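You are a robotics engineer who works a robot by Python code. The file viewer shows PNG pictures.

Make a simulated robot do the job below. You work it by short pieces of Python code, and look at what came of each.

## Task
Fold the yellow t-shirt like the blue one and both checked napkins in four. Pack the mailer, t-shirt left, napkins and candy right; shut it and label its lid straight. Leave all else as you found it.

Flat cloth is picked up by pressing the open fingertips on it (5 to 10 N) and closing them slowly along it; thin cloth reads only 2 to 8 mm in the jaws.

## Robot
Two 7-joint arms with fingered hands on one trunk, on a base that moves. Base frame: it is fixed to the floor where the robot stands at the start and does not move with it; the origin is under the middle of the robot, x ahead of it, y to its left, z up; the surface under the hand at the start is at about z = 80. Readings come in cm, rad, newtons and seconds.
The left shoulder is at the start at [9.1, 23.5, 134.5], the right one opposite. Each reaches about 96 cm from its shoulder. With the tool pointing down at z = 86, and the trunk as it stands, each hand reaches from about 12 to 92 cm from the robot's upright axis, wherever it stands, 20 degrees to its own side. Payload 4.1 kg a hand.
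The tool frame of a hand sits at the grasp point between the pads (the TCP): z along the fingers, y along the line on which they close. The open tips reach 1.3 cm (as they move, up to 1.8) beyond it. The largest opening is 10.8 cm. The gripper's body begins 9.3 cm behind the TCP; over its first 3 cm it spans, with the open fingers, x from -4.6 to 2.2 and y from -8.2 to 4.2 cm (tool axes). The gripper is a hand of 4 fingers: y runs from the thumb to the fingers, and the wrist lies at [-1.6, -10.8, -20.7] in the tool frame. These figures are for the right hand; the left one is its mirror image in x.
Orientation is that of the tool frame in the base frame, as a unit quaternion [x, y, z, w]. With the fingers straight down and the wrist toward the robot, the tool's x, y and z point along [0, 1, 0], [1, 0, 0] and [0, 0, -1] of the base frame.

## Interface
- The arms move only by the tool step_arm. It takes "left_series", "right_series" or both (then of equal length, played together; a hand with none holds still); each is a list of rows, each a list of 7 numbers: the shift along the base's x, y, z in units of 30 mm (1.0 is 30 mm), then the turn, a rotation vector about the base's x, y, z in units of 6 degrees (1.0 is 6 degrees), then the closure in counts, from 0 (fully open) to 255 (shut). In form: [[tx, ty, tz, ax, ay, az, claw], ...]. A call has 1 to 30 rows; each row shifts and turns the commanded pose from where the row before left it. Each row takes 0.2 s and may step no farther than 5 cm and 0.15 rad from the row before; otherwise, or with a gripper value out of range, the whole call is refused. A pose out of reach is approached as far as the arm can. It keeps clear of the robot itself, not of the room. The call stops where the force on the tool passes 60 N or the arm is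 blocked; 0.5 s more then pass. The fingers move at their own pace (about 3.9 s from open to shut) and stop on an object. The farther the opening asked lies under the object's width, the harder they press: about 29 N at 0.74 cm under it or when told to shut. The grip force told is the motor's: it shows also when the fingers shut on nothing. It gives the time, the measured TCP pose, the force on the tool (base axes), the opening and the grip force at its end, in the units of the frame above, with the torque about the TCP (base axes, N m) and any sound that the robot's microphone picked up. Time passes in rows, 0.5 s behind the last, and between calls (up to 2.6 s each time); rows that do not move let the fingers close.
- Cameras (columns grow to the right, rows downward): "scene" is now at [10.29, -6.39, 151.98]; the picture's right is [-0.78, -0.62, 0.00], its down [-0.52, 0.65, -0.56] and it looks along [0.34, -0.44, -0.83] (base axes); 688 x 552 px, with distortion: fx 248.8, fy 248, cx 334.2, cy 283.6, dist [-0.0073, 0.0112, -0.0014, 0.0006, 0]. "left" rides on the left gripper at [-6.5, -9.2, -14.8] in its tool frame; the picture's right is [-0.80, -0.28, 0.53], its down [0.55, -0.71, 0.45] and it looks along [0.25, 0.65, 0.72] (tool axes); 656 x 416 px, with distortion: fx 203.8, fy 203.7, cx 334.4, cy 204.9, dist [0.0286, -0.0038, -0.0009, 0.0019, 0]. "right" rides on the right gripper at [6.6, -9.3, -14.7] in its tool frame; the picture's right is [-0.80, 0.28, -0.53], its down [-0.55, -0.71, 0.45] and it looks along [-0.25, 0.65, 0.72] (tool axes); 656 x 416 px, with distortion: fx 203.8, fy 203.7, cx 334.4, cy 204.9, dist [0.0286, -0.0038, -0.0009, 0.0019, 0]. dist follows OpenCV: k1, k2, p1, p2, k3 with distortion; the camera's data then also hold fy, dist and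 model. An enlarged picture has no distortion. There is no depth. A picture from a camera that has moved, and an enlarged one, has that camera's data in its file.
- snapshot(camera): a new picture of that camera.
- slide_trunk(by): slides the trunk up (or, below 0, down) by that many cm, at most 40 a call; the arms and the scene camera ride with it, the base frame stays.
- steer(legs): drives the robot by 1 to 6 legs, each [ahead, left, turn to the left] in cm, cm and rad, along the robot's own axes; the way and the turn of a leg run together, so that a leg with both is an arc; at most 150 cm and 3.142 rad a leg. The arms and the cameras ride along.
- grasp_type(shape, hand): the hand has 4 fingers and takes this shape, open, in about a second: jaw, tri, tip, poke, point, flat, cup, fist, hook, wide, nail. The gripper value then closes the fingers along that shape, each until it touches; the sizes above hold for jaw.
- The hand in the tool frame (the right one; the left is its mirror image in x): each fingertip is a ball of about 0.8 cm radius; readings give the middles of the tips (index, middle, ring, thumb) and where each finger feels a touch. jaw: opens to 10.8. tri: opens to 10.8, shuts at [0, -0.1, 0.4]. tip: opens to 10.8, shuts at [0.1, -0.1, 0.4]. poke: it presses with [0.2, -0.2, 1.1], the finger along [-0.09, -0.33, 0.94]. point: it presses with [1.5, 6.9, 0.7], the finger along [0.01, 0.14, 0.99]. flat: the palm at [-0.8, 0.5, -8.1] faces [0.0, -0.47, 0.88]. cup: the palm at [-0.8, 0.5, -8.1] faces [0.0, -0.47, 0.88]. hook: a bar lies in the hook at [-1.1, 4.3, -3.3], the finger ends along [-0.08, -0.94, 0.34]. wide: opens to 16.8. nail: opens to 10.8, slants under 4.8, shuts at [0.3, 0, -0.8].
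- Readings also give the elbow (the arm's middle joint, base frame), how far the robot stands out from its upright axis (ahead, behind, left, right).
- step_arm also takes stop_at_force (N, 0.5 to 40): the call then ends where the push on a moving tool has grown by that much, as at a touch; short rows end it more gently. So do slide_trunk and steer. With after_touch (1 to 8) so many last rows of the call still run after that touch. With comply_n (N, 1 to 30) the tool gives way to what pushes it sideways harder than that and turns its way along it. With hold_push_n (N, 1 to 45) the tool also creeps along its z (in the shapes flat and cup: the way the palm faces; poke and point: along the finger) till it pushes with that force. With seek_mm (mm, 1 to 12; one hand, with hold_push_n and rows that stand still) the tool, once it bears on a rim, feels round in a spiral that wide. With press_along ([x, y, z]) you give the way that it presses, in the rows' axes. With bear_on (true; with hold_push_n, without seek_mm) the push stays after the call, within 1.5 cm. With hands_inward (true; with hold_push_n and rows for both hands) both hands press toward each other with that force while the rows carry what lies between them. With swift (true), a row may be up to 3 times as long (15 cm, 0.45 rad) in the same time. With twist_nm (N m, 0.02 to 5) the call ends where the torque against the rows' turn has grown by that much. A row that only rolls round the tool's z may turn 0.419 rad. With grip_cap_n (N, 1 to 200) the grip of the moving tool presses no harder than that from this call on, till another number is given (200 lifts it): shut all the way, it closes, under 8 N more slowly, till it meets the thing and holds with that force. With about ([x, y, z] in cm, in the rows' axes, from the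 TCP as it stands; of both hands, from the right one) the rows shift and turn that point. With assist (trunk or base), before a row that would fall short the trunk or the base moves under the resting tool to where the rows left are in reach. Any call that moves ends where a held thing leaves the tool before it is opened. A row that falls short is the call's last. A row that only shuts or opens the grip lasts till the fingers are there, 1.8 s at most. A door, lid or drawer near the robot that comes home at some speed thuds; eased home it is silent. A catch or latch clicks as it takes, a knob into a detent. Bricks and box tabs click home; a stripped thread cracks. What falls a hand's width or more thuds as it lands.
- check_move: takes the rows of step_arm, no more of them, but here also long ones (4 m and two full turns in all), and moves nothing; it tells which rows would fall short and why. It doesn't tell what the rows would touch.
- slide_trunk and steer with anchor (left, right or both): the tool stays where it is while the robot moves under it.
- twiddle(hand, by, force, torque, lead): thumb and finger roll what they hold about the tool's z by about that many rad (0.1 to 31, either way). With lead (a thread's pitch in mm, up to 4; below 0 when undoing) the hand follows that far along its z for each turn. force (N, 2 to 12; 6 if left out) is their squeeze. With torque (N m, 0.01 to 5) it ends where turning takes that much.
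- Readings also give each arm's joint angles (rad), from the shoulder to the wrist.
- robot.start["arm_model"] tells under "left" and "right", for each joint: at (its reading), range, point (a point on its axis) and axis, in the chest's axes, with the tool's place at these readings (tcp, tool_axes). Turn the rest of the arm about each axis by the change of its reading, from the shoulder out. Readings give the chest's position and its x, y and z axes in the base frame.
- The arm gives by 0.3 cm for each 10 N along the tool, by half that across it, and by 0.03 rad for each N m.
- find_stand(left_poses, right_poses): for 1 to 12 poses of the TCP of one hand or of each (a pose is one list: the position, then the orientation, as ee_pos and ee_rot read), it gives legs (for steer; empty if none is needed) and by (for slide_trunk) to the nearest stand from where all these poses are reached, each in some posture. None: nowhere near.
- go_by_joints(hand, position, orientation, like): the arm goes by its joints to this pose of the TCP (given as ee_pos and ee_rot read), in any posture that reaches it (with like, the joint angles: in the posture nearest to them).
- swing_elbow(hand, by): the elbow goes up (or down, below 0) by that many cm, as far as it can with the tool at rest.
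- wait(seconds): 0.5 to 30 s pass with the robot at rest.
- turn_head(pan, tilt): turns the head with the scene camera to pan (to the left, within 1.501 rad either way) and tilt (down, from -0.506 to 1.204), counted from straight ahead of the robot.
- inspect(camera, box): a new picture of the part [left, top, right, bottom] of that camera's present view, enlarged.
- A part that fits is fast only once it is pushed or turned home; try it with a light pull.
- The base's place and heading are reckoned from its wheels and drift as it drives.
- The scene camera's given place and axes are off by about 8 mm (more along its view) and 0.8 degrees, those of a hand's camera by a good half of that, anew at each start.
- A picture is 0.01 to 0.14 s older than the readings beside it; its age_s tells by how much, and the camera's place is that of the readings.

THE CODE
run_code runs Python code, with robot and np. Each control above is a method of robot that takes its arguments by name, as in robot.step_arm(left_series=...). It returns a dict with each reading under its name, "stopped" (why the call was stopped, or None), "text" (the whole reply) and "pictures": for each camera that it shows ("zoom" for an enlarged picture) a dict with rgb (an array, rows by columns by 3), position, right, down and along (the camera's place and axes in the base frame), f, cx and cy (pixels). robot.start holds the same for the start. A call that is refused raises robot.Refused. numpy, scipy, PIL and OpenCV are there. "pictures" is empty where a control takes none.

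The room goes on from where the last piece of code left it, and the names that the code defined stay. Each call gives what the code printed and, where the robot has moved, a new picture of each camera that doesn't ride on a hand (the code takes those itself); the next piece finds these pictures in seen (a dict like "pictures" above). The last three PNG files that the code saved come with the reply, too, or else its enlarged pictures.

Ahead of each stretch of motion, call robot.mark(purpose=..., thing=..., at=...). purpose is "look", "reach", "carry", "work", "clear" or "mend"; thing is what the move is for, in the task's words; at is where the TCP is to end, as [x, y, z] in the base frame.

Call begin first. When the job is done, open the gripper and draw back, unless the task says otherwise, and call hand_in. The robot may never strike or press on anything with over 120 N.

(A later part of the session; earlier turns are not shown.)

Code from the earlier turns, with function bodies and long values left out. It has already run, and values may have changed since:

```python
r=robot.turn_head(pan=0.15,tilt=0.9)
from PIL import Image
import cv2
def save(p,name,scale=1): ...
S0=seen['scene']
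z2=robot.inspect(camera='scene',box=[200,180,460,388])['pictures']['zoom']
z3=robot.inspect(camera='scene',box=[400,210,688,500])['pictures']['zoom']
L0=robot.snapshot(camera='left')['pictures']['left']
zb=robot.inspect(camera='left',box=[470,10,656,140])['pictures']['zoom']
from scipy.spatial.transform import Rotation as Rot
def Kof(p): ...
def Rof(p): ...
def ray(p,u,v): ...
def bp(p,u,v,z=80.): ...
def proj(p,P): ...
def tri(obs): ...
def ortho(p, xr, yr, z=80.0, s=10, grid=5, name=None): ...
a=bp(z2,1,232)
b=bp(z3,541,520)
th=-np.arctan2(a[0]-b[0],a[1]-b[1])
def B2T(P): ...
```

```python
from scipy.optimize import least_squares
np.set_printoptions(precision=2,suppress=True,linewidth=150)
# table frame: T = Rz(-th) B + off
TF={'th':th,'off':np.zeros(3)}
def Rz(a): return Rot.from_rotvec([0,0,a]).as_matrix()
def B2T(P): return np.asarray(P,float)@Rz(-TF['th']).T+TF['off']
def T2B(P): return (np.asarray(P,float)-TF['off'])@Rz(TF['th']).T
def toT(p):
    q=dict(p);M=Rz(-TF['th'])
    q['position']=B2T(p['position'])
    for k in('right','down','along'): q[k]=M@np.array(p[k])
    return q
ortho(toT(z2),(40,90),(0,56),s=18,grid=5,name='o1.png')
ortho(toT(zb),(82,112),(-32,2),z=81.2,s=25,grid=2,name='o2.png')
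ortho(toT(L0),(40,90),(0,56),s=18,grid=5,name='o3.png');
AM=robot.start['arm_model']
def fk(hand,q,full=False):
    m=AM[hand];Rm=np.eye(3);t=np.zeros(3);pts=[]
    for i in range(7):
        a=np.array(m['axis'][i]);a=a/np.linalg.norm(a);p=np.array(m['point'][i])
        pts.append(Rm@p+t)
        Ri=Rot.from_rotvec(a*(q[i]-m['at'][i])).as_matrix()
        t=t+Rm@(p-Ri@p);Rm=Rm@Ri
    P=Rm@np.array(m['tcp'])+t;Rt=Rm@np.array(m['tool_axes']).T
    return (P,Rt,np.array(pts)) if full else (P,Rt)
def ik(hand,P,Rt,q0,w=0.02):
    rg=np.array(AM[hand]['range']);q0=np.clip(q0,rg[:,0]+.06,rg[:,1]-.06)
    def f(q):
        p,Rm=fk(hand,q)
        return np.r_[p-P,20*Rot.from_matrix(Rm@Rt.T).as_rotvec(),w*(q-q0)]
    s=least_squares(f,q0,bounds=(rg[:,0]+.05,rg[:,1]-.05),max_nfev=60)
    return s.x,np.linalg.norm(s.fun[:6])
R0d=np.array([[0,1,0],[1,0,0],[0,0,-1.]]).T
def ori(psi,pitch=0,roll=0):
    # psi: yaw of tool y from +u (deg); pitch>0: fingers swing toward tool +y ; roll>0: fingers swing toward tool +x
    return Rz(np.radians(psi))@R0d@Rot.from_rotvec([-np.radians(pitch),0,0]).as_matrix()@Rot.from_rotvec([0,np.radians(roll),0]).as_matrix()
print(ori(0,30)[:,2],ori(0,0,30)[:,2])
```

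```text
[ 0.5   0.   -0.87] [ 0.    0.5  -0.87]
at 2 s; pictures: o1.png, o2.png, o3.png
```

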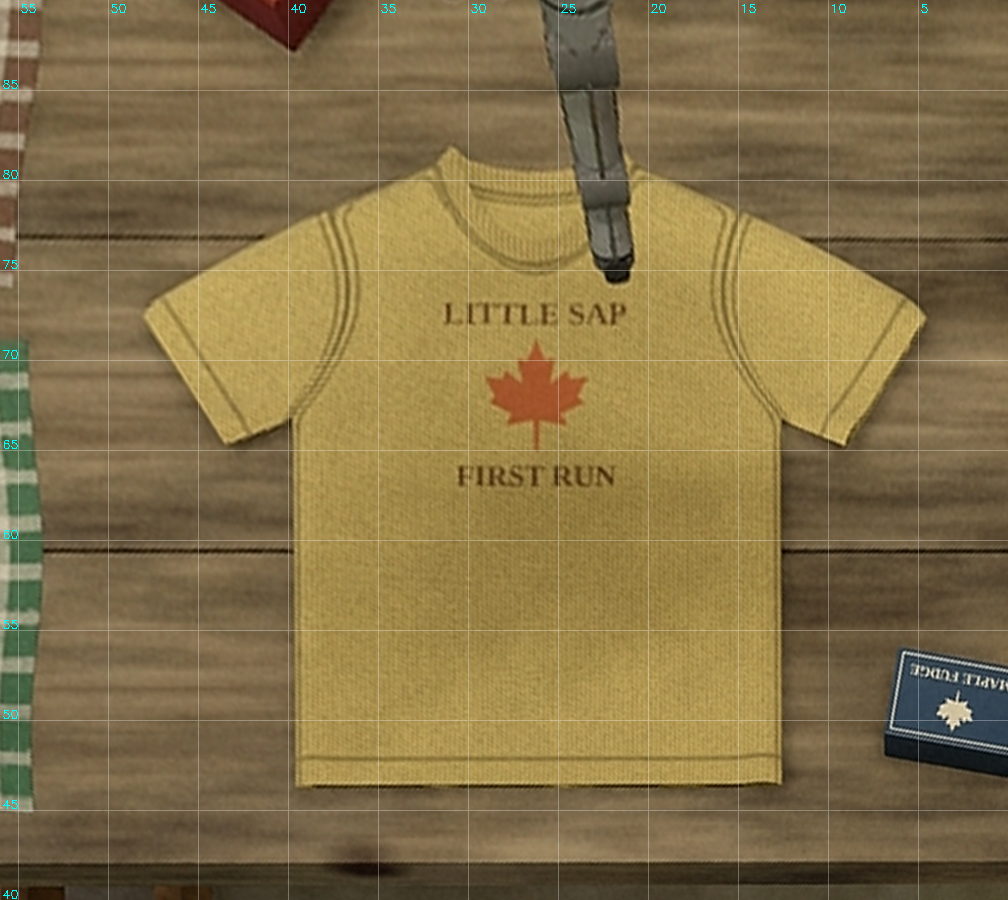

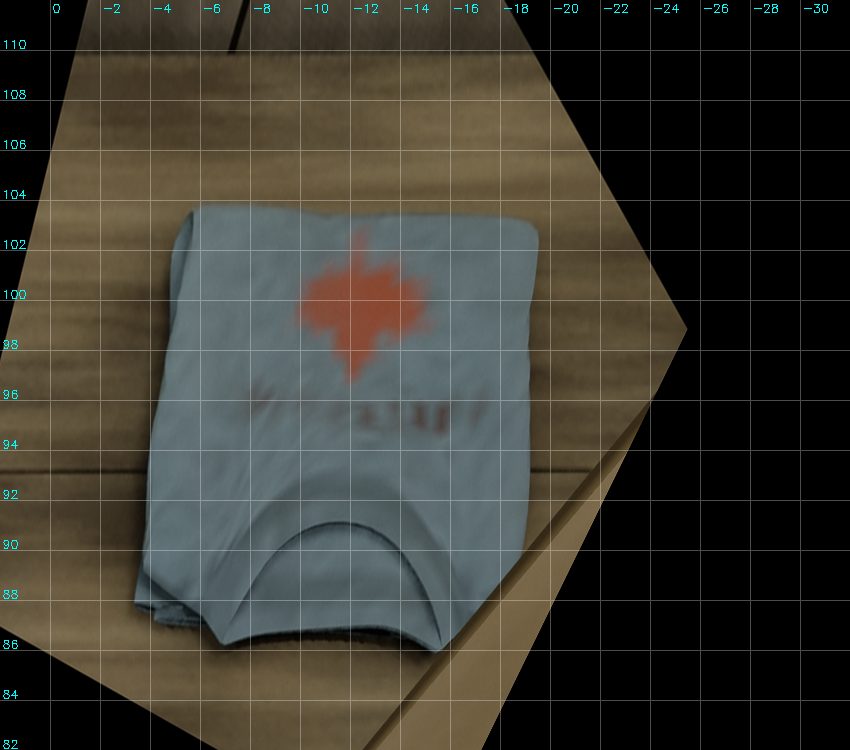

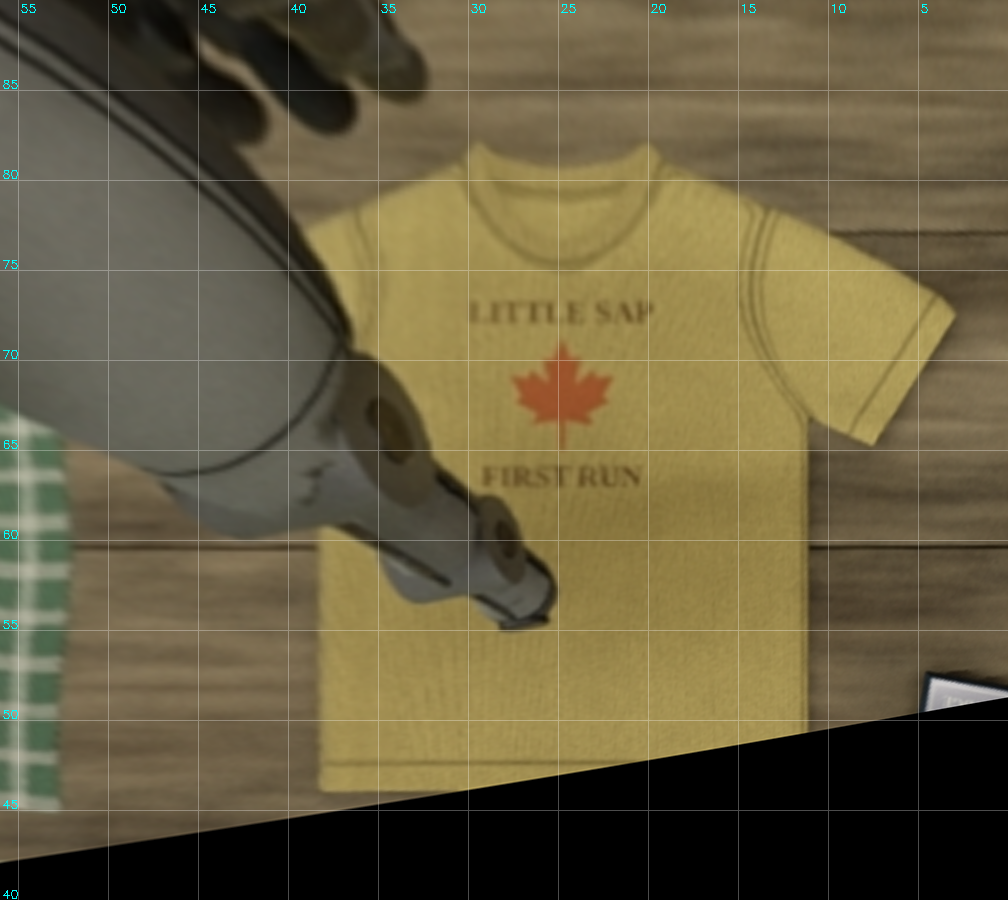

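```python
q_now={'left':np.array(robot.start['left_joint angles']),'right':np.array(robot.start['right_joint angles'])}
def margin(hand,q):
    rg=np.array(AM[hand]['range']);return np.min(np.minimum(q-rg[:,0],rg[:,1]-q))
def test(hand,poses,stand=(8,26,133),q0=None,verbose=True,n=6):
    # poses: list of (u,v,z,psi,pitch,roll); follows them by small steps from q0
    q=q_now[hand].copy() if q0 is None else q0.copy()
    C=np.array([stand[0]+.25,stand[1],stand[2]-.3])
    P0,Rp=fk(hand,q);prev=None
    for ps in poses:
        P=np.array(ps[:3])-C;Rt=ori(*ps[3:])
        rv=Rot.from_matrix(Rt@Rp.T).as_rotvec()
        for k in range(1,n+1):
            q,e=ik(hand,P0+(P-P0)*k/n,Rot.from_rotvec(rv*k/n).as_matrix()@Rp,q,w=.3)
        q,e=ik(hand,P,Rt,q)
        P0,Rp=P,Rt
        pts=fk(hand,q,True)[2]+C
        if verbose: print(hand,ps,'err %.2f marg %.2f'%(e,margin(hand,q)),q,'elbow',pts[3].round(),'wrist',pts[5].round())
    return q
for st in [(8,26,133),(4,26,133)]:
    print(st)
    test('left',[(75,33,95,-90),(75,33,81,-90),(75,33,111,-90),(75,19,95,-90),(75,33,82,-90,20)],st)
    test('right',[(50,0,100,45),(52,33,95,90),(52,33,81,90),(52,33,111,90),(52,19,95,90),(52,33,82,90,-20)],st)
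    test('left',[(52,33,95,-90),(52,33,81,-90),(52,33,111,-90),(52,19,95,-90),(52,33,82,-90,20)],st)
    test('right',[(60,0,100,45),(75,33,95,90),(75,33,81,90),(75,33,111,90),(75,19,95,90),(75,33,82,90,-20)],st)
```

```text
(8, 26, 133)
left (75, 33, 95, -90) err 0.00 marg 0.06 [ 1.78  0.36 -2.51  1.08 -2.66 -0.73 -1.86] elbow [ 55.  48. 141.] wrist [ 77.  44. 116.]
left (75, 33, 81, -90) err 0.00 marg 0.09 [ 1.46  0.22 -2.48  0.72 -2.74 -0.76 -1.88] elbow [ 54.  47. 127.] wrist [ 77.  44. 102.]
left (75, 33, 111, -90) err 0.00 marg 0.05 [ 2.08  0.48 -2.51  1.25 -2.72 -0.83 -1.69] elbow [ 51.  49. 153.] wrist [ 77.  44. 132.]
left (75, 19, 95, -90) err 0.00 marg 0.13 [ 1.79  0.12 -2.44  0.92 -2.73 -0.68 -1.61] elbow [ 54.  39. 138.] wrist [ 77.  30. 116.]
left (75, 33, 82, -90, 20) err 0.00 marg 0.12 [ 1.27  0.34 -2.18  0.54 -2.74 -1.02 -2.07] elbow [ 53.  52. 122.] wrist [77. 50. 98.]
right (50, 0, 100, 45) err 1.14 marg 0.05 [-1.1   2.52  0.32  2.13 -1.24 -0.2   2.95] elbow [ 35. -23. 151.] wrist [ 43.  -9. 122.]
right (52, 33, 95, 90) err 24.52 marg 0.05 [-1.1   2.52  0.95  2.46  2.37 -0.02 -0.88] elbow [ 36. -22. 152.] wrist [ 47.  -0. 128.]
right (52, 33, 81, 90) err 34.30 marg 0.05 [-1.1   2.52  0.82  2.46  2.58  0.03 -1.21] elbow [ 36. -22. 152.] wrist [ 45.  -3. 125.]
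right (52, 33, 111, 90) err 15.29 marg 0.05 [-1.1   2.52  1.16  2.46  1.8  -0.15 -0.13] elbow [ 36. -22. 152.] wrist [ 49.   5. 136.]
right (52, 19, 95, 90) err 15.17 marg 0.05 [-1.1   2.52  0.69  2.46  1.69  0.02 -0.41] elbow [ 36. -23. 151.] wrist [ 48.  -3. 126.]
right (52, 33, 82, 90, -20) err 34.78 marg 0.05 [-1.1   2.52  0.58  2.46  0.55 -0.04  0.64] elbow [ 36. -23. 151.] wrist [ 46.  -0. 128.]
left (52, 33, 95, -90) err 0.00 marg 0.10 [ 1.89  0.58 -2.47  1.89 -2.   -0.24 -2.71] elbow [ 53.  55. 147.] wrist [ 54.  44. 116.]
left (52, 33, 81, -90) err 0.00 marg 0.16 [ 1.53  0.5  -2.39  1.62 -2.03 -0.21 -2.85] elbow [ 55.  56. 133.] wrist [ 54.  44. 102.]
left (52, 33, 111, -90) err 0.00 marg 0.05 [ 2.34  0.66 -2.51  2.08 -2.34 -0.36 -2.13] elbow [ 44.  53. 162.] wrist [ 54.  44. 132.]
left (52, 19, 95, -90) err 0.00 marg 0.37 [ 1.89  0.35 -2.2   1.78 -2.26 -0.03 -2.23] elbow [ 54.  46. 145.] wrist [ 54.  30. 116.]
left (52, 33, 82, -90, 20) err 0.00 marg 0.26 [ 1.25  0.76 -2.05  1.62 -2.6  -0.37 -2.58] elbow [ 50.  67. 126.] wrist [54. 50. 98.]
right (60, 0, 100, 45) err 4.99 marg 0.05 [-1.1   2.52  0.46  1.98 -1.17 -0.08  2.95] elbow [ 36. -23. 151.] wrist [ 49.  -9. 124.]
right (75, 33, 95, 90) err 32.27 marg 0.05 [-1.1   2.52  0.88  2.29  1.66  0.03 -0.29] elbow [ 36. -22. 152.] wrist [ 54.  -2. 131.]
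right (75, 33, 81, 90) err 41.25 marg 0.05 [-1.1   2.52  0.77  2.32  1.84  0.08 -0.56] elbow [ 36. -22. 151.] wrist [ 53.  -4. 127.]
right (75, 33, 111, 90) err 24.16 marg 0.05 [-1.1   2.52  1.06  2.24  1.5  -0.05 -0.  ] elbow [ 36. -22. 152.] wrist [ 56.   2. 137.]
right (75, 19, 95, 90) err 24.44 marg 0.05 [-1.1   2.52  0.76  2.22  1.61  0.03 -0.33] elbow [ 36. -23. 151.] wrist [ 56.  -5. 129.]
right (75, 33, 82, 90, -20) err 41.56 marg 0.05 [-1.1   2.52  0.76  2.31  1.41 -0.04 -0.19] elbow [ 36. -23. 151.] wrist [ 53.  -3. 129.]
(4, 26, 133)
left (75, 33, 95, -90) err 0.00 marg 0.07 [ 1.71  0.31 -2.49  0.85 -2.75 -0.86 -1.76] elbow [ 51.  47. 137.] wrist [ 77.  44. 116.]
left (75, 33, 81, -90) err 0.08 marg 0.05 [ 1.28  0.08 -2.52  0.17 -2.81 -1.05 -1.73] elbow [ 48.  44. 119.] wrist [ 77.  44. 102.]
left (75, 33, 111, -90) err 0.00 marg 0.05 [ 2.    0.42 -2.51  1.03 -2.75 -0.95 -1.64] elbow [ 49.  48. 150.] wrist [ 77.  44. 132.]
left (75, 19, 95, -90) err 0.00 marg 0.06 [ 1.69  0.06 -2.45  0.62 -2.8  -0.85 -1.52] elbow [ 50.  38. 134.] wrist [ 77.  30. 116.]
left (75, 33, 82, -90, 20) err 1.12 marg 0.05 [ 1.18  0.17 -2.16  0.11 -2.81 -1.2  -1.95] elbow [ 47.  47. 117.] wrist [75. 50. 98.]
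right (50, 0, 100, 45) err 2.44 marg 0.05 [-1.1   2.52  0.39  2.07 -1.21 -0.14  2.95] elbow [ 32. -23. 151.] wrist [ 42.  -9. 123.]
right (52, 33, 95, 90) err 25.28 marg 0.05 [-1.1   2.52  0.86  2.46  1.7   0.01 -0.3 ] elbow [ 32. -22. 152.] wrist [ 45.   0. 129.]
right (52, 33, 81, 90) err 35.02 marg 0.05 [-1.1   2.52  0.76  2.46  2.15  0.06 -0.82] elbow [ 32. -23. 151.] wrist [ 43.  -3. 125.]
right (52, 33, 111, 90) err 16.17 marg 0.05 [-1.1   2.52  1.06  2.46  1.3  -0.1   0.27] elbow [ 32. -22. 152.] wrist [ 45.   6. 136.]
right (52, 19, 95, 90) err 16.30 marg 0.05 [-1.1   2.52  0.7   2.42  1.64  0.02 -0.36] elbow [ 32. -23. 151.] wrist [ 45.  -3. 126.]
right (52, 33, 82, 90, -20) err 35.48 marg 0.05 [-1.1   2.52  0.66  2.46  1.06 -0.05  0.17] elbow [ 32. -23. 151.] wrist [ 44.  -1. 128.]
left (52, 33, 95, -90) err 0.00 marg 0.12 [ 1.9   0.55 -2.45  1.8  -2.27 -0.28 -2.4 ] elbow [ 49.  54. 147.] wrist [ 54.  44. 116.]
left (52, 33, 81, -90) err 0.00 marg 0.19 [ 1.55  0.46 -2.38  1.53 -2.33 -0.24 -2.5 ] elbow [ 51.  54. 133.] wrist [ 54.  44. 102.]
left (52, 33, 111, -90) err 0.00 marg 0.05 [ 2.31  0.63 -2.51  1.96 -2.45 -0.42 -2.  ] elbow [ 41.  53. 161.] wrist [ 54.  44. 132.]
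left (52, 19, 95, -90) err 0.00 marg 0.30 [ 1.93  0.3  -2.27  1.67 -2.38 -0.15 -2.06] elbow [ 49.  44. 146.] wrist [ 54.  30. 116.]
left (52, 33, 82, -90, 20) err 0.00 marg 0.22 [ 1.29  0.71 -2.07  1.5  -2.64 -0.45 -2.48] elbow [ 47.  65. 127.] wrist [54. 50. 98.]
right (60, 0, 100, 45) err 6.95 marg 0.05 [-1.1   2.52  0.49  1.93 -1.16 -0.05  2.95] elbow [ 32. -23. 151.] wrist [ 47.  -9. 125.]
right (75, 33, 95, 90) err 34.21 marg 0.05 [-1.1   2.52  0.89  2.25  1.66  0.03 -0.3 ] elbow [ 32. -22. 152.] wrist [ 52.  -2. 132.]
right (75, 33, 81, 90) err 42.99 marg 0.05 [-1.1   2.52  0.78  2.28  1.83  0.08 -0.55] elbow [ 32. -22. 152.] wrist [ 50.  -5. 128.]
right (75, 33, 111, 90) err 26.29 marg 0.05 [-1.1   2.52  1.05  2.2   1.52 -0.04 -0.03] elbow [ 32. -22. 152.] wrist [ 53.   1. 138.]
right (75, 19, 95, 90) err 26.61 marg 0.05 [-1.1   2.52  0.77  2.18  1.61  0.03 -0.33] elbow [ 32. -22. 151.] wrist [ 53.  -6. 130.]
right (75, 33, 82, 90, -20) err 43.27 marg 0.05 [-1.1   2.52  0.77  2.28  1.44 -0.03 -0.22] elbow [ 32. -22. 151.] wrist [ 50.  -3. 130.]
at 2 s; pictures: none, as the robot has not moved
```

```python
rng=np.random.default_rng(0)
def sols(hand,ps,stand=(8,26,133),N=40,show=True):
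    C=np.array([stand[0]+.25,stand[1],stand[2]-.3]);rg=np.array(AM[hand]['range'])
    P=np.array(ps[:3])-C;Rt=ori(*ps[3:]);out=[]
    for i in range(N):
        q,e=ik(hand,P,Rt,rng.uniform(rg[:,0],rg[:,1]),w=.01)
        if e<.1 and all(np.abs(q-o).max()>.5 for o in out): out.append(q)
    out.sort(key=lambda q:-margin(hand,q))
    if show:
        print(hand,ps)
        for q in out[:8]: print('   m %.2f'%margin(hand,q),q,'elbow',(fk(hand,q,True)[2][3]+C).round())
    return out
for ps in [(52,33,81,90),(75,33,81,90),(60,16,81,0),(60,16,81,40)]: sols('right',ps)
for ps in [(52,33,81,-90),(75,33,81,-90),(60,36,81,0)]: sols('left',ps)
print(fk('right',q_now['left']*np.array([1,1,1,1,1,1,1]))[0], fk('right',q_now['left']*np.array([1,1,-1,1,-1,1,-1]))[0],fk('right',q_now['left']*np.array([1,1,-1,1,-1,-1,-1]))[0])
```

```text
right (52, 33, 81, 90)
   m 0.67 [ 1.12  0.51 -1.89  1.81  0.65 -0.4   0.46] elbow [ 51.  -7. 119.]
   m 0.67 [ 0.79  0.5  -1.45  1.84  0.86 -0.76 -0.05] elbow [ 44. -10. 109.]
   m 0.57 [ 0.61  0.4  -1.01  1.49 -2.01  0.95  2.43] elbow [ 39.  -8. 104.]
   m 0.54 [ 0.28  0.14 -0.78  1.8   0.69 -1.36 -0.63] elbow [28. -0. 97.]
   m 0.42 [ 1.34  0.41 -2.14  1.51 -0.96  0.04  2.29] elbow [ 54.  -2. 125.]
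   m 0.42 [ 1.29  0.45 -2.15  1.71  0.12 -0.18  1.14] elbow [ 53.  -4. 124.]
   m 0.38 [ 0.97  0.5  -1.53  1.48 -1.73  0.55  2.62] elbow [ 48.  -8. 115.]
   m 0.32 [ 1.55  0.25 -2.24  1.49 -2.1  -0.06 -2.59] elbow [ 55.   6. 131.]
right (75, 33, 81, 90)
   m 0.60 [ 1.16  0.2  -1.43  0.83  1.94 -0.75 -1.04] elbow [ 52.   5. 118.]
   m 0.50 [ 0.94  0.1  -0.86  0.83  1.33 -1.03 -1.01] elbow [ 48.   6. 112.]
   m 0.45 [ 1.2   0.14 -2.05  0.48 -0.19  0.76  1.45] elbow [ 51.   7. 117.]
   m 0.27 [ 0.86 -0.13 -0.23  0.74  0.78 -1.27 -1.2 ] elbow [ 45.  12. 109.]
   m 0.27 [ 1.04  0.08 -1.13  0.3  -1.22  0.96  1.58] elbow [ 49.   8. 114.]
   m 0.26 [ 0.97  0.01 -0.47  0.29 -1.89  1.06  1.58] elbow [ 48.   9. 113.]
   m 0.11 [ 1.33 -0.29  2.11  0.31 -1.12 -1.08 -1.71] elbow [ 49.  18. 120.]
   m 0.05 [ 1.42 -0.05 -2.48  0.44 -2.81 -0.78 -1.62] elbow [ 52.  15. 123.]
right (60, 16, 81, 0)
   m 0.62 [ 0.45  0.59 -1.22  1.89 -0.02 -1.32  1.41] elbow [ 33. -15. 104.]
   m 0.58 [ 1.04  0.7  -1.95  1.93  0.13 -1.2   2.11] elbow [ 48. -15. 119.]
   m 0.57 [ 0.08  0.17 -0.66  1.83 -0.24 -1.3   0.74] elbow [21. -2. 95.]
   m 0.20 [ 1.6   0.3  -2.36  1.79 -2.66  0.95 -0.58] elbow [ 55.   5. 133.]
   m 0.14 [-0.05 -0.26 -0.3   1.79 -0.4  -1.18  0.23] elbow [16. 13. 96.]
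   m 0.13 [ 1.17  0.65 -1.77  1.82 -2.74  1.15 -1.25] elbow [ 51. -11. 123.]
right (60, 16, 81, 40)
   m 0.63 [ 0.78  0.84 -1.59  1.89  0.17 -0.69  1.15] elbow [ 41. -21. 115.]
   m 0.60 [ 0.34  0.63 -0.97  1.91  0.36 -0.96  0.46] elbow [ 30. -17. 103.]
   m 0.55 [ 1.09  0.82 -2.01  1.83 -0.09 -0.58  1.69] elbow [ 47. -18. 122.]
   m 0.36 [ 0.87  0.83 -1.39  1.72 -2.5   0.64 -2.43] elbow [ 43. -20. 118.]
   m 0.15 [ 1.38  0.67 -2.42  1.75 -0.42 -0.55  2.36] elbow [ 52. -11. 129.]
   m 0.05 [ 1.29  0.74 -1.94  1.77 -2.81  0.55 -1.68] elbow [ 51. -13. 128.]
   m 0.05 [ 0.23  0.47 -0.45  1.71 -2.5   1.06  2.95] elbow [ 27. -13. 100.]
   m 0.05 [ 0.47  0.71 -0.85  1.7  -2.43  0.85 -2.95] elbow [ 34. -19. 107.]
left (52, 33, 81, -90)
   m 0.76 [ 0.58  0.73 -1.07  1.61 -1.75  0.84  2.25] elbow [ 37.  72. 109.]
   m 0.74 [ 0.94  0.8  -1.63  1.61 -1.45  0.44  2.27] elbow [ 45.  71. 118.]
   m 0.53 [ 1.14  0.79 -2.03  1.93  0.54 -0.21  0.44] elbow [ 48.  69. 123.]
   m 0.52 [ 0.72  0.81 -1.41  1.99  1.   -0.68 -0.27] elbow [ 40.  73. 113.]
   m 0.48 [ 0.14  0.21 -0.23  1.64 -2.29  1.53  1.89] elbow [24. 57. 96.]
   m 0.40 [ 1.22  0.75 -2.17  1.75 -0.31 -0.01  1.35] elbow [ 50.  68. 125.]
   m 0.27 [ 1.48  0.57 -2.23  1.7  -2.59 -0.04 -2.35] elbow [ 54.  59. 132.]
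left (75, 33, 81, -90)
   m 0.88 [ 1.02  0.48 -1.28  1.07  1.82 -0.85 -1.09] elbow [ 50.  59. 117.]
   m 0.63 [ 1.05  0.44 -1.57  0.66 -0.74  0.85  1.5 ] elbow [ 50.  58. 116.]
   m 0.58 [ 0.77  0.18 -0.19  0.62 -2.13  1.3   1.55] elbow [ 45.  53. 108.]
   m 0.58 [ 0.73  0.18 -0.41  1.03  1.05 -1.35 -1.17] elbow [ 44.  52. 106.]
   m 0.56 [ 0.9   0.36 -0.97  0.6  -1.36  1.05  1.59] elbow [ 48.  56. 112.]
   m 0.11 [ 1.22 -0.29  1.66  0.68 -0.66 -1.41 -1.95] elbow [ 48.  35. 118.]
   m 0.09 [ 1.46  0.22 -2.47  0.72 -2.74 -0.76 -1.88] elbow [ 54.  47. 127.]
   m 0.08 [ 1.22 -0.32  2.    1.01  2.32  1.45  0.79] elbow [ 47.  34. 116.]
left (60, 36, 81, 0)
   m 0.63 [ 0.4   0.54 -1.14  1.88 -0.05 -1.34  1.32] elbow [ 32.  66. 102.]
   m 0.41 [ 1.21  0.64 -2.16  1.93  0.16 -1.16  2.31] elbow [ 51.  64. 123.]
   m 0.38 [ 0.01 -0.02 -0.51  1.81 -0.33 -1.26  0.52] elbow [18. 48. 94.]
   m 0.15 [ 1.25  0.61 -1.87  1.81 -2.71  1.13 -1.16] elbow [ 52.  62. 125.]
   m 0.13 [ 1.64  0.22 -2.43  1.78 -2.64  0.92 -0.48] elbow [ 55.  44. 134.]
[ 64.8    6.6  -30.58] [ 66.79 -69.26   0.95] [ 43.29 -50.59  35.58]
at 2 s; pictures: none, as the robot has not moved
```

```python
LOG=[]
def upd(r,show=True):
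    global ST
    ST=r
    for h in('left','right'):
        if h+'_joint angles' in r: q_now[h]=np.array(r[h+'_joint angles'])
    LOG.append({k:v for k,v in r.items() if k!='pictures'})
    if show: brief(r)
    return r
def poseT(h,r=None):
    r=r or ST
    return B2T(r[h+'_ee_pos']),Rz(-TF['th'])@Rot.from_quat(r[h+'_ee_rot']).as_matrix()
def brief(r):
    print('t',r.get('t'),'stopped:',r['stopped'],'| robot',r.get('robot x, y, heading'),'chest z',r['chest position'][2])
    for h in('left','right'):
        P,Rm=poseT(h,r)
        print(' ',h,'T',P,'y',Rm[:,1],'z',Rm[:,2],'F',Rz(-TF['th'])@np.array(r[h+'_ft_force']),'open',r[h+'_opening'],'grip',r[h+'_finger_force'],'\n      q',np.array(r[h+'_joint angles']),'elbow',B2T(r[h+'_elbow']).round())
    known=('t','left_','right_','trunk travel','robot x','stands out','chest','head pan')
    for l in r['text'].split('\n'):
        if not(l.startswith(known[1:]) or l.startswith('t:')) or 'touch' in l: print('  *',l)
def leg_to(u,v,head=0.):
    x,y,h=ST['robot x, y, heading'];G=T2B([u,v,0]);dth=TF['th']+head-h
    d=Rz(-h-dth/2)@np.array([G[0]-x,G[1]-y,0]);s=np.sinc(dth/2/np.pi)
    return [float(d[0]/s),float(d[1]/s),float(dth)]
ST=r
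leg=leg_to(10,29);print(leg)
robot.mark(purpose='reach',thing='yellow t-shirt',at=[float(x) for x in T2B([75,23,102])])
r=upd(robot.steer(legs=[leg]))
print(B2T(r['robot x, y, heading'][:2]+[0]))
```

```text
[15.014353234121483, 27.02469545229186, -0.370556445660857]
t 4.4 stopped: None | robot [19.64, 24.23, -0.383] chest z 133.01
  left T [ 75.03  22.6  101.95] y [ 1.   -0.01 -0.  ] z [-0.  0. -1.] F [0.45 0.5  1.1 ] open 10.76 grip 0.1 
      q [ 1.29  0.41 -1.17  1.47 -2.42  1.42 -1.84] elbow [ 56.  57. 126.]
  right T [ 49.57 -24.62  97.12] y [ 1.   -0.01 -0.  ] z [-0.  0. -1.] F [ 1.22 -0.38 -0.1 ] open 10.79 grip 0.1 
      q [-0.81  1.92 -0.18  1.94 -0.65 -0.15  2.43] elbow [ 18. -31. 144.]
[ 9.53 29.7   0.  ]
at 4 s; pictures: scene
```

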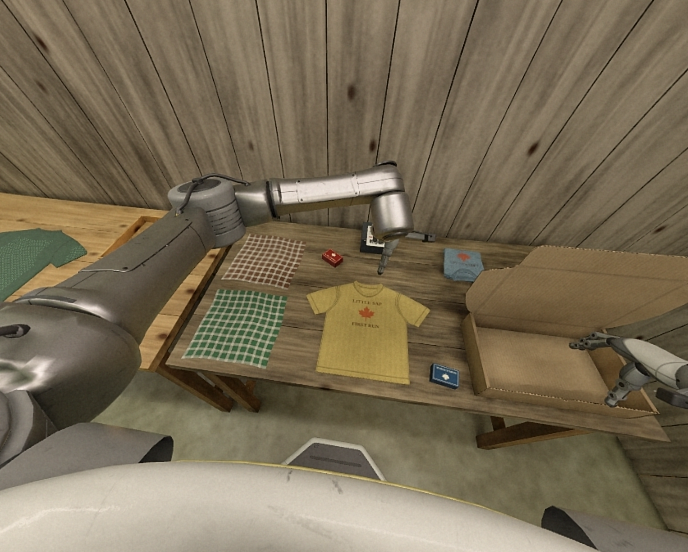

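```python
def snap(c):
    r=robot.snapshot(camera=c);return r['pictures'][c]
def zoom(c,box): return robot.inspect(camera=c,box=[int(b) for b in box])['pictures']['zoom']
S1=seen['scene'];ST1=ST
L1=snap('left');R1=snap('right')
z1a=zoom('scene',[280,240,470,400]);z1b=zoom('scene',[160,215,350,385]);z1c=zoom('scene',[425,225,688,450])
save(L1,'l.png',1.5);save(R1,'r.png',1.5);save(z1c,'z.png',1.5)
```

```text
at 4 s; pictures: l.png, r.png, z.png
```

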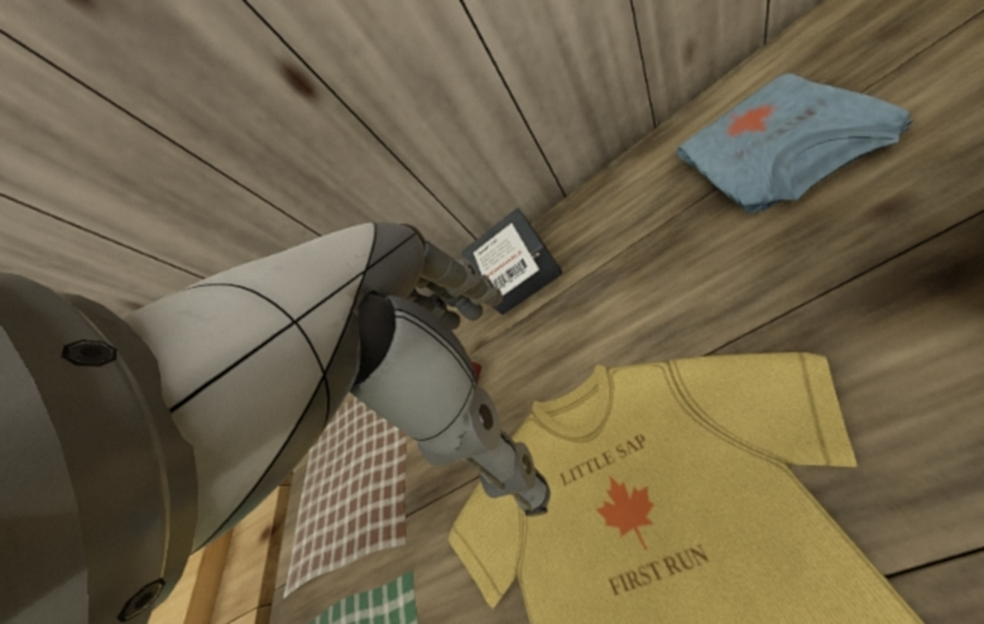

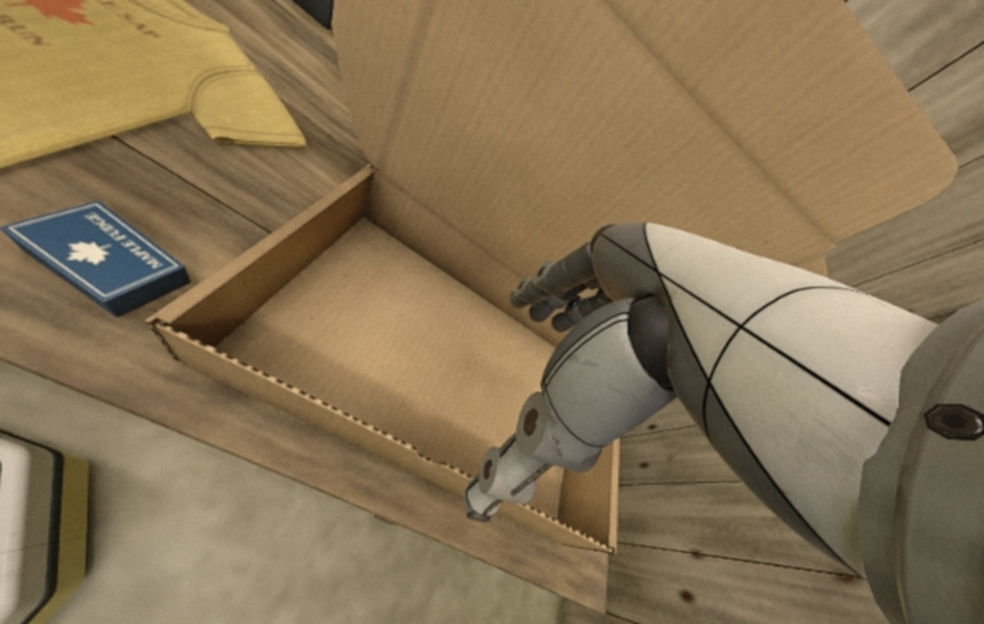

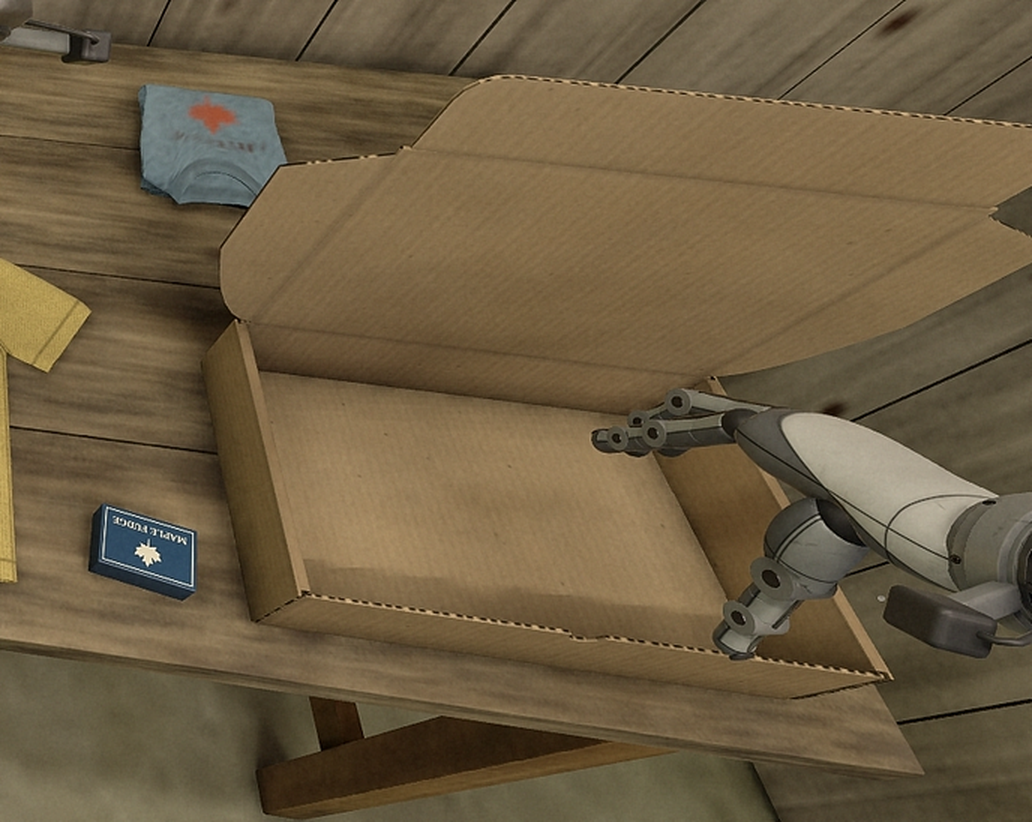

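```python
def chestT(r=None):
    r=r or ST
    return B2T(r['chest position']),Rz(-TF['th'])@np.array(r['chest axes']).T
def fkT(h,q,full=False):
    C,Rc=chestT();P,Rm,pts=fk(h,q,True)
    return (C+Rc@P,Rc@Rm,pts@Rc.T+C) if full else (C+Rc@P,Rc@Rm)
def ikT(h,P,Rt,q0,w=.02):
    C,Rc=chestT();return ik(h,Rc.T@(np.array(P,float)-C),Rc.T@Rt,np.array(q0,float),w)
for h in('left','right'): print(fkT(h,q_now[h])[0],poseT(h)[0])
def jpath(h,q1,q0=None):
    q0=q_now[h] if q0 is None else q0
    for s in np.linspace(0,1,9):
        P,Rm,pts=fkT(h,q0+(q1-q0)*s,True);print('   ',P.round(),'z',Rm[:,2],'wrist',pts[5].round(),'elbow',pts[3].round())
for like in ([1.05,.44,-1.57,.66,-.74,.85,1.5],[1.02,.48,-1.28,1.07,1.82,-.85,-1.09],[1.2,.5,-1.3,1.3,-1.5,.9,1.6]):
    q,e=ikT('left',[75,33,92],ori(-90),like);print('left',q,e,margin('left',q));jpath('left',q)
for like in ([1.12,.51,-1.89,1.81,.65,-.4,.46],[.79,.5,-1.45,1.84,.86,-.76,-.05],[.97,.5,-1.53,1.48,-1.73,.55,2.62]):
    q,e=ikT('right',[52,30,94],ori(90),like);print('right',q,e,margin('right',q));jpath('right',q)
```

```text
[ 74.63  22.85 102.19] [ 75.03  22.6  101.95]
[ 49.23 -24.39  97.4 ] [ 49.57 -24.62  97.12]
left [ 1.22  0.62 -1.61  1.06 -0.84  0.77  1.82] 3.9746559112609e-05 0.9587592018868716
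    [ 75.  23. 102.] z [ 0.  0. -1.] wrist [ 64.  25. 123.] elbow [ 56.  57. 126.]
    [ 73.  22. 100.] z [-0.12 -0.32 -0.94] wrist [ 65.  26. 121.] elbow [ 56.  58. 126.]
    [73. 22. 98.] z [-0.07 -0.59 -0.8 ] wrist [ 66.  28. 120.] elbow [ 56.  59. 126.]
    [73. 22. 97.] z [ 0.12 -0.73 -0.68] wrist [ 68.  30. 119.] elbow [ 56.  60. 125.]
    [74. 24. 96.] z [ 0.36 -0.68 -0.63] wrist [ 70.  32. 117.] elbow [ 55.  61. 125.]
    [75. 27. 94.] z [ 0.53 -0.48 -0.69] wrist [ 71.  35. 116.] elbow [ 55.  62. 125.]
    [75. 29. 93.] z [ 0.53 -0.22 -0.82] wrist [ 73.  37. 115.] elbow [ 55.  63. 125.]
    [75. 32. 92.] z [ 0.32 -0.03 -0.95] wrist [ 75.  40. 114.] elbow [ 54.  64. 125.]
    [75. 33. 92.] z [-0.  0. -1.] wrist [ 77.  44. 113.] elbow [ 54.  65. 124.]
left [ 1.14  0.64 -1.31  1.45  1.73 -0.83 -0.73] 3.222184541843193e-05 1.0370240818387857
    [ 75.  23. 102.] z [ 0.  0. -1.] wrist [ 64.  25. 123.] elbow [ 56.  57. 126.]
    [ 65.  15. 104.] z [-0.41 -0.42 -0.81] wrist [ 63.  26. 125.] elbow [ 56.  58. 126.]
    [ 61.   9. 113.] z [-0.57 -0.77 -0.31] wrist [ 65.  27. 127.] elbow [ 56.  59. 125.]
    [ 65.   7. 123.] z [-0.32 -0.92  0.24] wrist [ 67.  30. 128.] elbow [ 55.  61. 125.]
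    [ 76.   9. 128.] z [ 0.23 -0.83  0.5 ] wrist [ 71.  32. 127.] elbow [ 55.  62. 124.]
    [ 87.  16. 124.] z [ 0.76 -0.57  0.31] wrist [ 74.  35. 125.] elbow [ 55.  63. 124.]
    [ 92.  24. 113.] z [ 0.94 -0.26 -0.22] wrist [ 77.  39. 122.] elbow [ 54.  64. 124.]
    [ 87.  30. 100.] z [ 0.63 -0.05 -0.77] wrist [ 77.  41. 117.] elbow [ 54.  65. 123.]
    [75. 33. 92.] z [-0.  0. -1.] wrist [ 77.  44. 113.] elbow [ 53.  67. 123.]
left [ 1.05  0.57 -1.22  1.02 -1.23  0.96  1.94] 5.1591482021684355e-05 0.9698015263504449
    [ 75.  23. 102.] z [ 0.  0. -1.] wrist [ 64.  25. 123.] elbow [ 56.  57. 126.]
    [ 74.  22. 100.] z [-0.08 -0.34 -0.94] wrist [ 65.  26. 122.] elbow [ 56.  58. 125.]
    [75. 22. 99.] z [ 0.01 -0.61 -0.79] wrist [ 67.  28. 121.] elbow [ 55.  59. 124.]
    [76. 23. 98.] z [ 0.22 -0.72 -0.66] wrist [ 69.  30. 119.] elbow [ 55.  60. 123.]
    [77. 25. 97.] z [ 0.46 -0.64 -0.61] wrist [ 71.  32. 118.] elbow [ 55.  61. 122.]
    [77. 28. 95.] z [ 0.61 -0.43 -0.66] wrist [ 72.  35. 117.] elbow [ 54.  62. 122.]
    [77. 30. 94.] z [ 0.57 -0.17 -0.8 ] wrist [ 74.  38. 116.] elbow [ 53.  63. 121.]
    [76. 32. 92.] z [ 0.34 -0.   -0.94] wrist [ 75.  41. 114.] elbow [ 53.  64. 120.]
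    [75. 33. 92.] z [-0.  0. -1.] wrist [ 77.  44. 113.] elbow [ 52.  65. 119.]
right [ 1.32  0.79 -1.89  2.21  0.71 -0.47  0.5 ] 8.337105617784553e-06 0.30671960357746375
    [ 49. -24.  97.] z [ 0.  0. -1.] wrist [ 38. -26. 118.] elbow [ 18. -31. 144.]
    [ 51. -23.  97.] z [ 0.07  0.06 -1.  ] wrist [ 38. -25. 116.] elbow [ 15. -32. 139.]
    [ 53. -19.  95.] z [ 0.12  0.14 -0.98] wrist [ 40. -23. 113.] elbow [ 15. -33. 134.]
    [ 57. -11.  93.] z [ 0.12  0.23 -0.96] wrist [ 44. -18. 111.] elbow [ 18. -32. 128.]
    [59. -1. 92.] z [ 0.09  0.31 -0.95] wrist [ 48. -12. 109.] elbow [ 24. -31. 123.]
    [60. 10. 93.] z [ 0.03  0.35 -0.94] wrist [ 52.  -4. 109.] elbow [ 31. -28. 121.]
    [59. 20. 94.] z [-0.03  0.31 -0.95] wrist [ 54.   5. 111.] elbow [ 39. -24. 121.]
    [56. 27. 94.] z [-0.06  0.19 -0.98] wrist [ 55.  13. 113.] elbow [ 46. -18. 124.]
    [52. 30. 94.] z [-0.  0. -1.] wrist [ 54.  19. 115.] elbow [ 52. -11. 130.]
right [ 0.9   0.76 -1.36  2.24  0.96 -0.89  0.07] 8.690201009990918e-06 0.27747836317144703
    [ 49. -24.  97.] z [ 0.  0. -1.] wrist [ 38. -26. 118.] elbow [ 18. -31. 144.]
    [ 52. -24.  97.] z [ 0.11  0.   -0.99] wrist [ 39. -26. 117.] elbow [ 15. -32. 139.]
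    [ 54. -22.  96.] z [ 0.17  0.02 -0.99] wrist [ 40. -24. 114.] elbow [ 14. -32. 134.]
    [ 57. -17.  94.] z [ 0.17  0.06 -0.98] wrist [ 43. -20. 112.] elbow [ 15. -32. 128.]
    [59. -9. 91.] z [ 0.13  0.11 -0.99] wrist [ 46. -15. 110.] elbow [ 19. -31. 122.]
    [61.  1. 90.] z [ 0.06  0.15 -0.99] wrist [ 50.  -7. 109.] elbow [ 25. -29. 118.]
    [61. 12. 91.] z [-0.    0.14 -0.99] wrist [ 53.   1. 110.] elbow [ 32. -25. 116.]
    [57. 23. 92.] z [-0.03  0.09 -1.  ] wrist [ 55.  10. 112.] elbow [ 39. -20. 115.]
    [52. 30. 94.] z [-0.  0. -1.] wrist [ 54.  19. 115.] elbow [ 46. -14. 117.]
right [ 1.11  0.77 -1.46  1.87 -1.72  0.67  2.8 ] 1.8416844086371397e-05 0.20172902782323865
    [ 49. -24.  97.] z [ 0.  0. -1.] wrist [ 38. -26. 118.] elbow [ 18. -31. 144.]
    [ 49. -21.  96.] z [ 0.04  0.11 -0.99] wrist [ 38. -25. 116.] elbow [ 15. -32. 139.]
    [ 51. -15.  95.] z [ 0.05  0.23 -0.97] wrist [ 39. -23. 113.] elbow [ 15. -33. 134.]
    [52. -7. 93.] z [ 0.02  0.34 -0.94] wrist [ 42. -19. 111.] elbow [ 17. -32. 128.]
    [54.  2. 93.] z [-0.03  0.4  -0.92] wrist [ 46. -12. 109.] elbow [ 22. -31. 123.]
    [54. 12. 93.] z [-0.1   0.4  -0.91] wrist [ 49.  -5. 109.] elbow [ 28. -28. 119.]
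    [54. 20. 94.] z [-0.14  0.33 -0.93] wrist [ 52.   3. 110.] elbow [ 36. -24. 118.]
    [53. 26. 94.] z [-0.12  0.19 -0.98] wrist [ 54.  12. 112.] elbow [ 44. -19. 120.]
    [52. 30. 94.] z [-0.  0. -1.] wrist [ 54.  19. 115.] elbow [ 50. -13. 124.]
at 4 s; pictures: none, as the robot has not moved
```

```python
def mark(purpose,thing,PT): robot.mark(purpose=purpose,thing=thing,at=[round(float(x),1) for x in T2B(PT)])
CMD={}
def quatB(Rt): return [float(x) for x in Rot.from_matrix(Rz(TF['th'])@Rt).as_quat()]
def goj(h,P,Rt,like):
    q,e=ikT(h,P,Rt,like)
    r=robot.go_by_joints(hand=h,position=[float(x) for x in T2B(P)],orientation=quatB(Rt),like=[float(x) for x in q])
    return upd(r)
mark('reach','yellow t-shirt',[75,32.5,94])
goj('left',[75,32.5,94],ori(-90),[1.15,.6,-1.45,1.06,-1.0,.85,1.85])
mark('reach','yellow t-shirt',[52,31,97])
goj('right',[52,31,97],ori(90),[1.25,.79,-1.75,2.21,.8,-.6,.35])
ST2=ST
L2=snap('left');R2=snap('right');save(L2,'l.png',1.5);save(R2,'r.png',1.5)
```

```text
t 9.2 stopped: None | robot [19.64, 24.23, -0.383] chest z 133.0
  left T [75.08 32.5  94.02] y [ 0. -1. -0.] z [-0.  0. -1.] F [ 0.04 -0.09 -1.4 ] open 10.76 grip 0.1 
      q [ 1.18  0.63 -1.46  1.1  -1.01  0.84  1.93] elbow [ 54.  66. 124.]
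  right T [ 49.56 -24.65  97.13] y [ 1.   -0.01 -0.  ] z [-0.  0. -1.] F [ 0.8  -0.12  0.5 ] open 10.79 grip 0.0 
      q [-0.8   1.92 -0.19  1.94 -0.66 -0.15  2.44] elbow [ 18. -31. 144.]
t 14.0 stopped: None | robot [19.64, 24.23, -0.383] chest z 133.07
  left T [75.01 32.57 94.01] y [ 0. -1. -0.] z [-0.  0. -1.] F [ 0.27 -0.43  0.1 ] open 10.76 grip 0.1 
      q [ 1.18  0.64 -1.46  1.1  -1.01  0.83  1.94] elbow [ 54.  66. 124.]
  right T [52.04 30.97 97.05] y [-0.  1.  0.] z [ 0.  0. -1.] F [-0.05  0.41 -0.4 ] open 10.79 grip 0.1 
      q [ 1.27  0.8  -1.72  2.28  0.85 -0.61  0.39] elbow [ 52. -12. 129.]
at 14 s; pictures: scene, l.png, r.png
```

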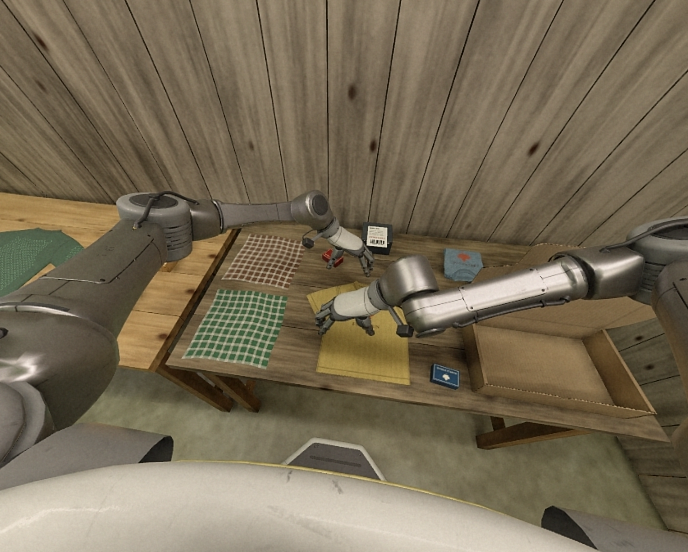

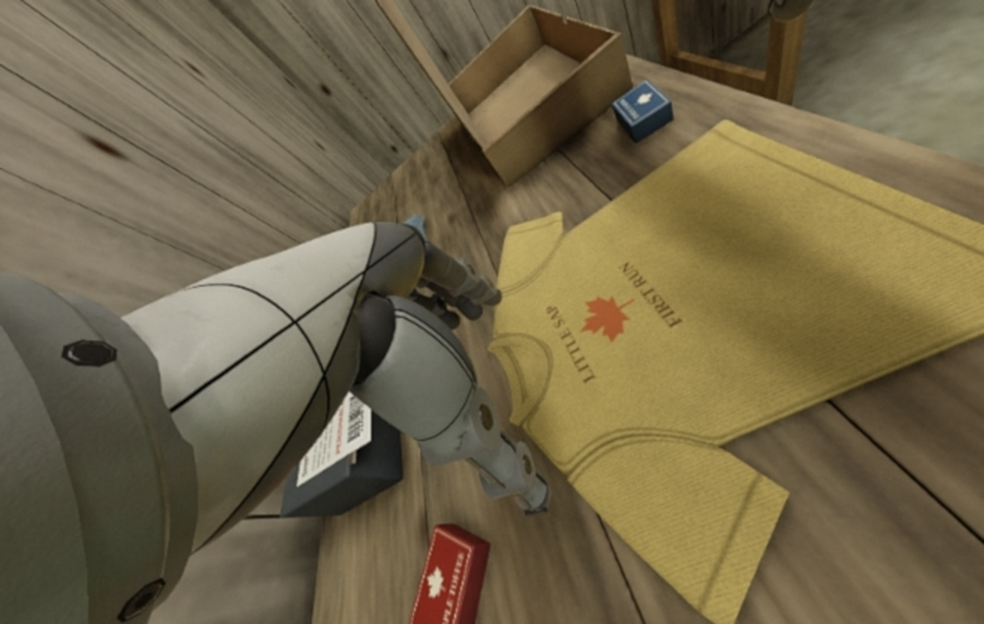

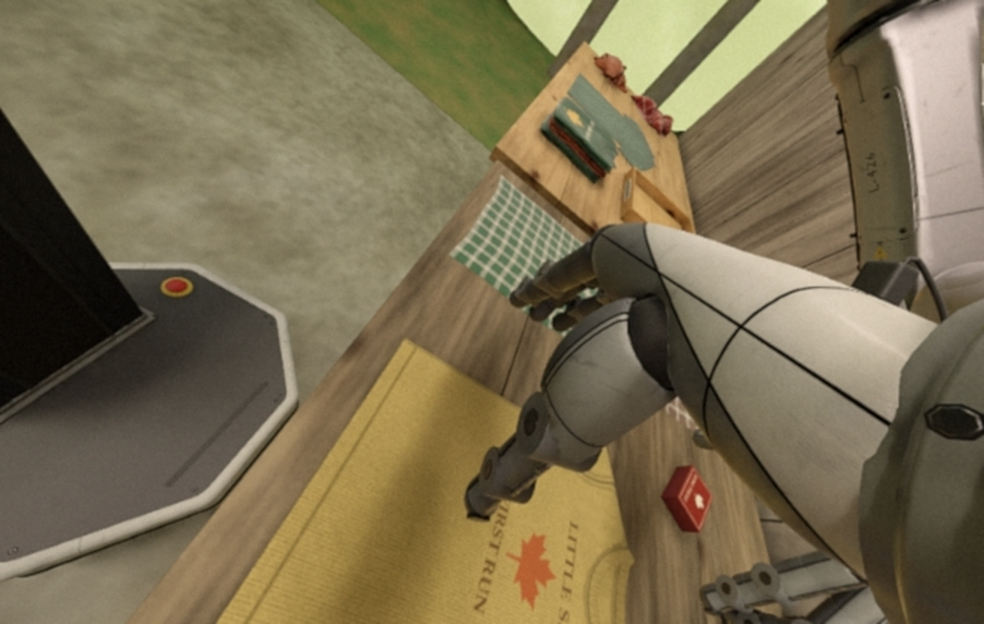

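```python
zl2a=zoom('left',[330,120,560,300]);zl2b=zoom('left',[380,30,656,260]);zl2c=zoom('left',[330,250,560,416])
zr2a=zoom('right',[230,190,440,416]);zr2b=zoom('right',[280,90,420,230])
CAL={c:np.zeros(6) for c in('scene','left','right')}
def corr(p,c,x=None):
    x=CAL[c] if x is None else x
    return p if x is None else _corr(p,x,p.get('_base'))
def _corr(p,x,base=None):
    # x: shift (cm) and turn (deg) in the camera's own (unzoomed) axes
    Rb=Rof(base if base is not None else p)
    q=dict(p);dR=Rot.from_rotvec(Rb.T@np.radians(x[3:])).as_matrix()
    q['position']=np.array(p['position'])+Rb.T@x[:3]
    for k in('right','down','along'): q[k]=dR@np.array(p[k])
    return q
print({k:v for k,v in z1a.items() if k!='rgb'});print({k:v for k,v in S1.items() if k!='rgb'})
ref=toT(z1a)
ortho(toT(z1a),(40,90),(0,56),s=14,grid=5,name='o1.png')
ortho(toT(L2),(40,90),(0,56),s=14,grid=5,name='o2.png')
ortho(toT(R2),(40,90),(0,56),s=14,grid=5,name='o3.png');
```

```text
{'position': array([ 32.74,  20.09, 152.58]), 'right': array([-0.23, -0.97, -0.  ]), 'down': array([-0.76,  0.18, -0.62]), 'along': array([ 0.6 , -0.14, -0.79]), 'f': 847.2, 'cx': 205.1, 'cy': 148.7, 'age_s': 0.107}
{'position': array([ 32.74,  20.09, 152.58]), 'right': array([-0.23, -0.97, -0.  ]), 'down': array([-0.76,  0.18, -0.62]), 'along': array([ 0.6 , -0.14, -0.79]), 'f': 248.8, 'cx': 334.2, 'cy': 283.6, 'fy': 248.0, 'dist': array([-0.01,  0.01, -0.  ,  0.  ,  0.  ]), 'model': 'radial', 'age_s': 0.107}
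at 14 s; pictures: o1.png, o2.png, o3.png
```

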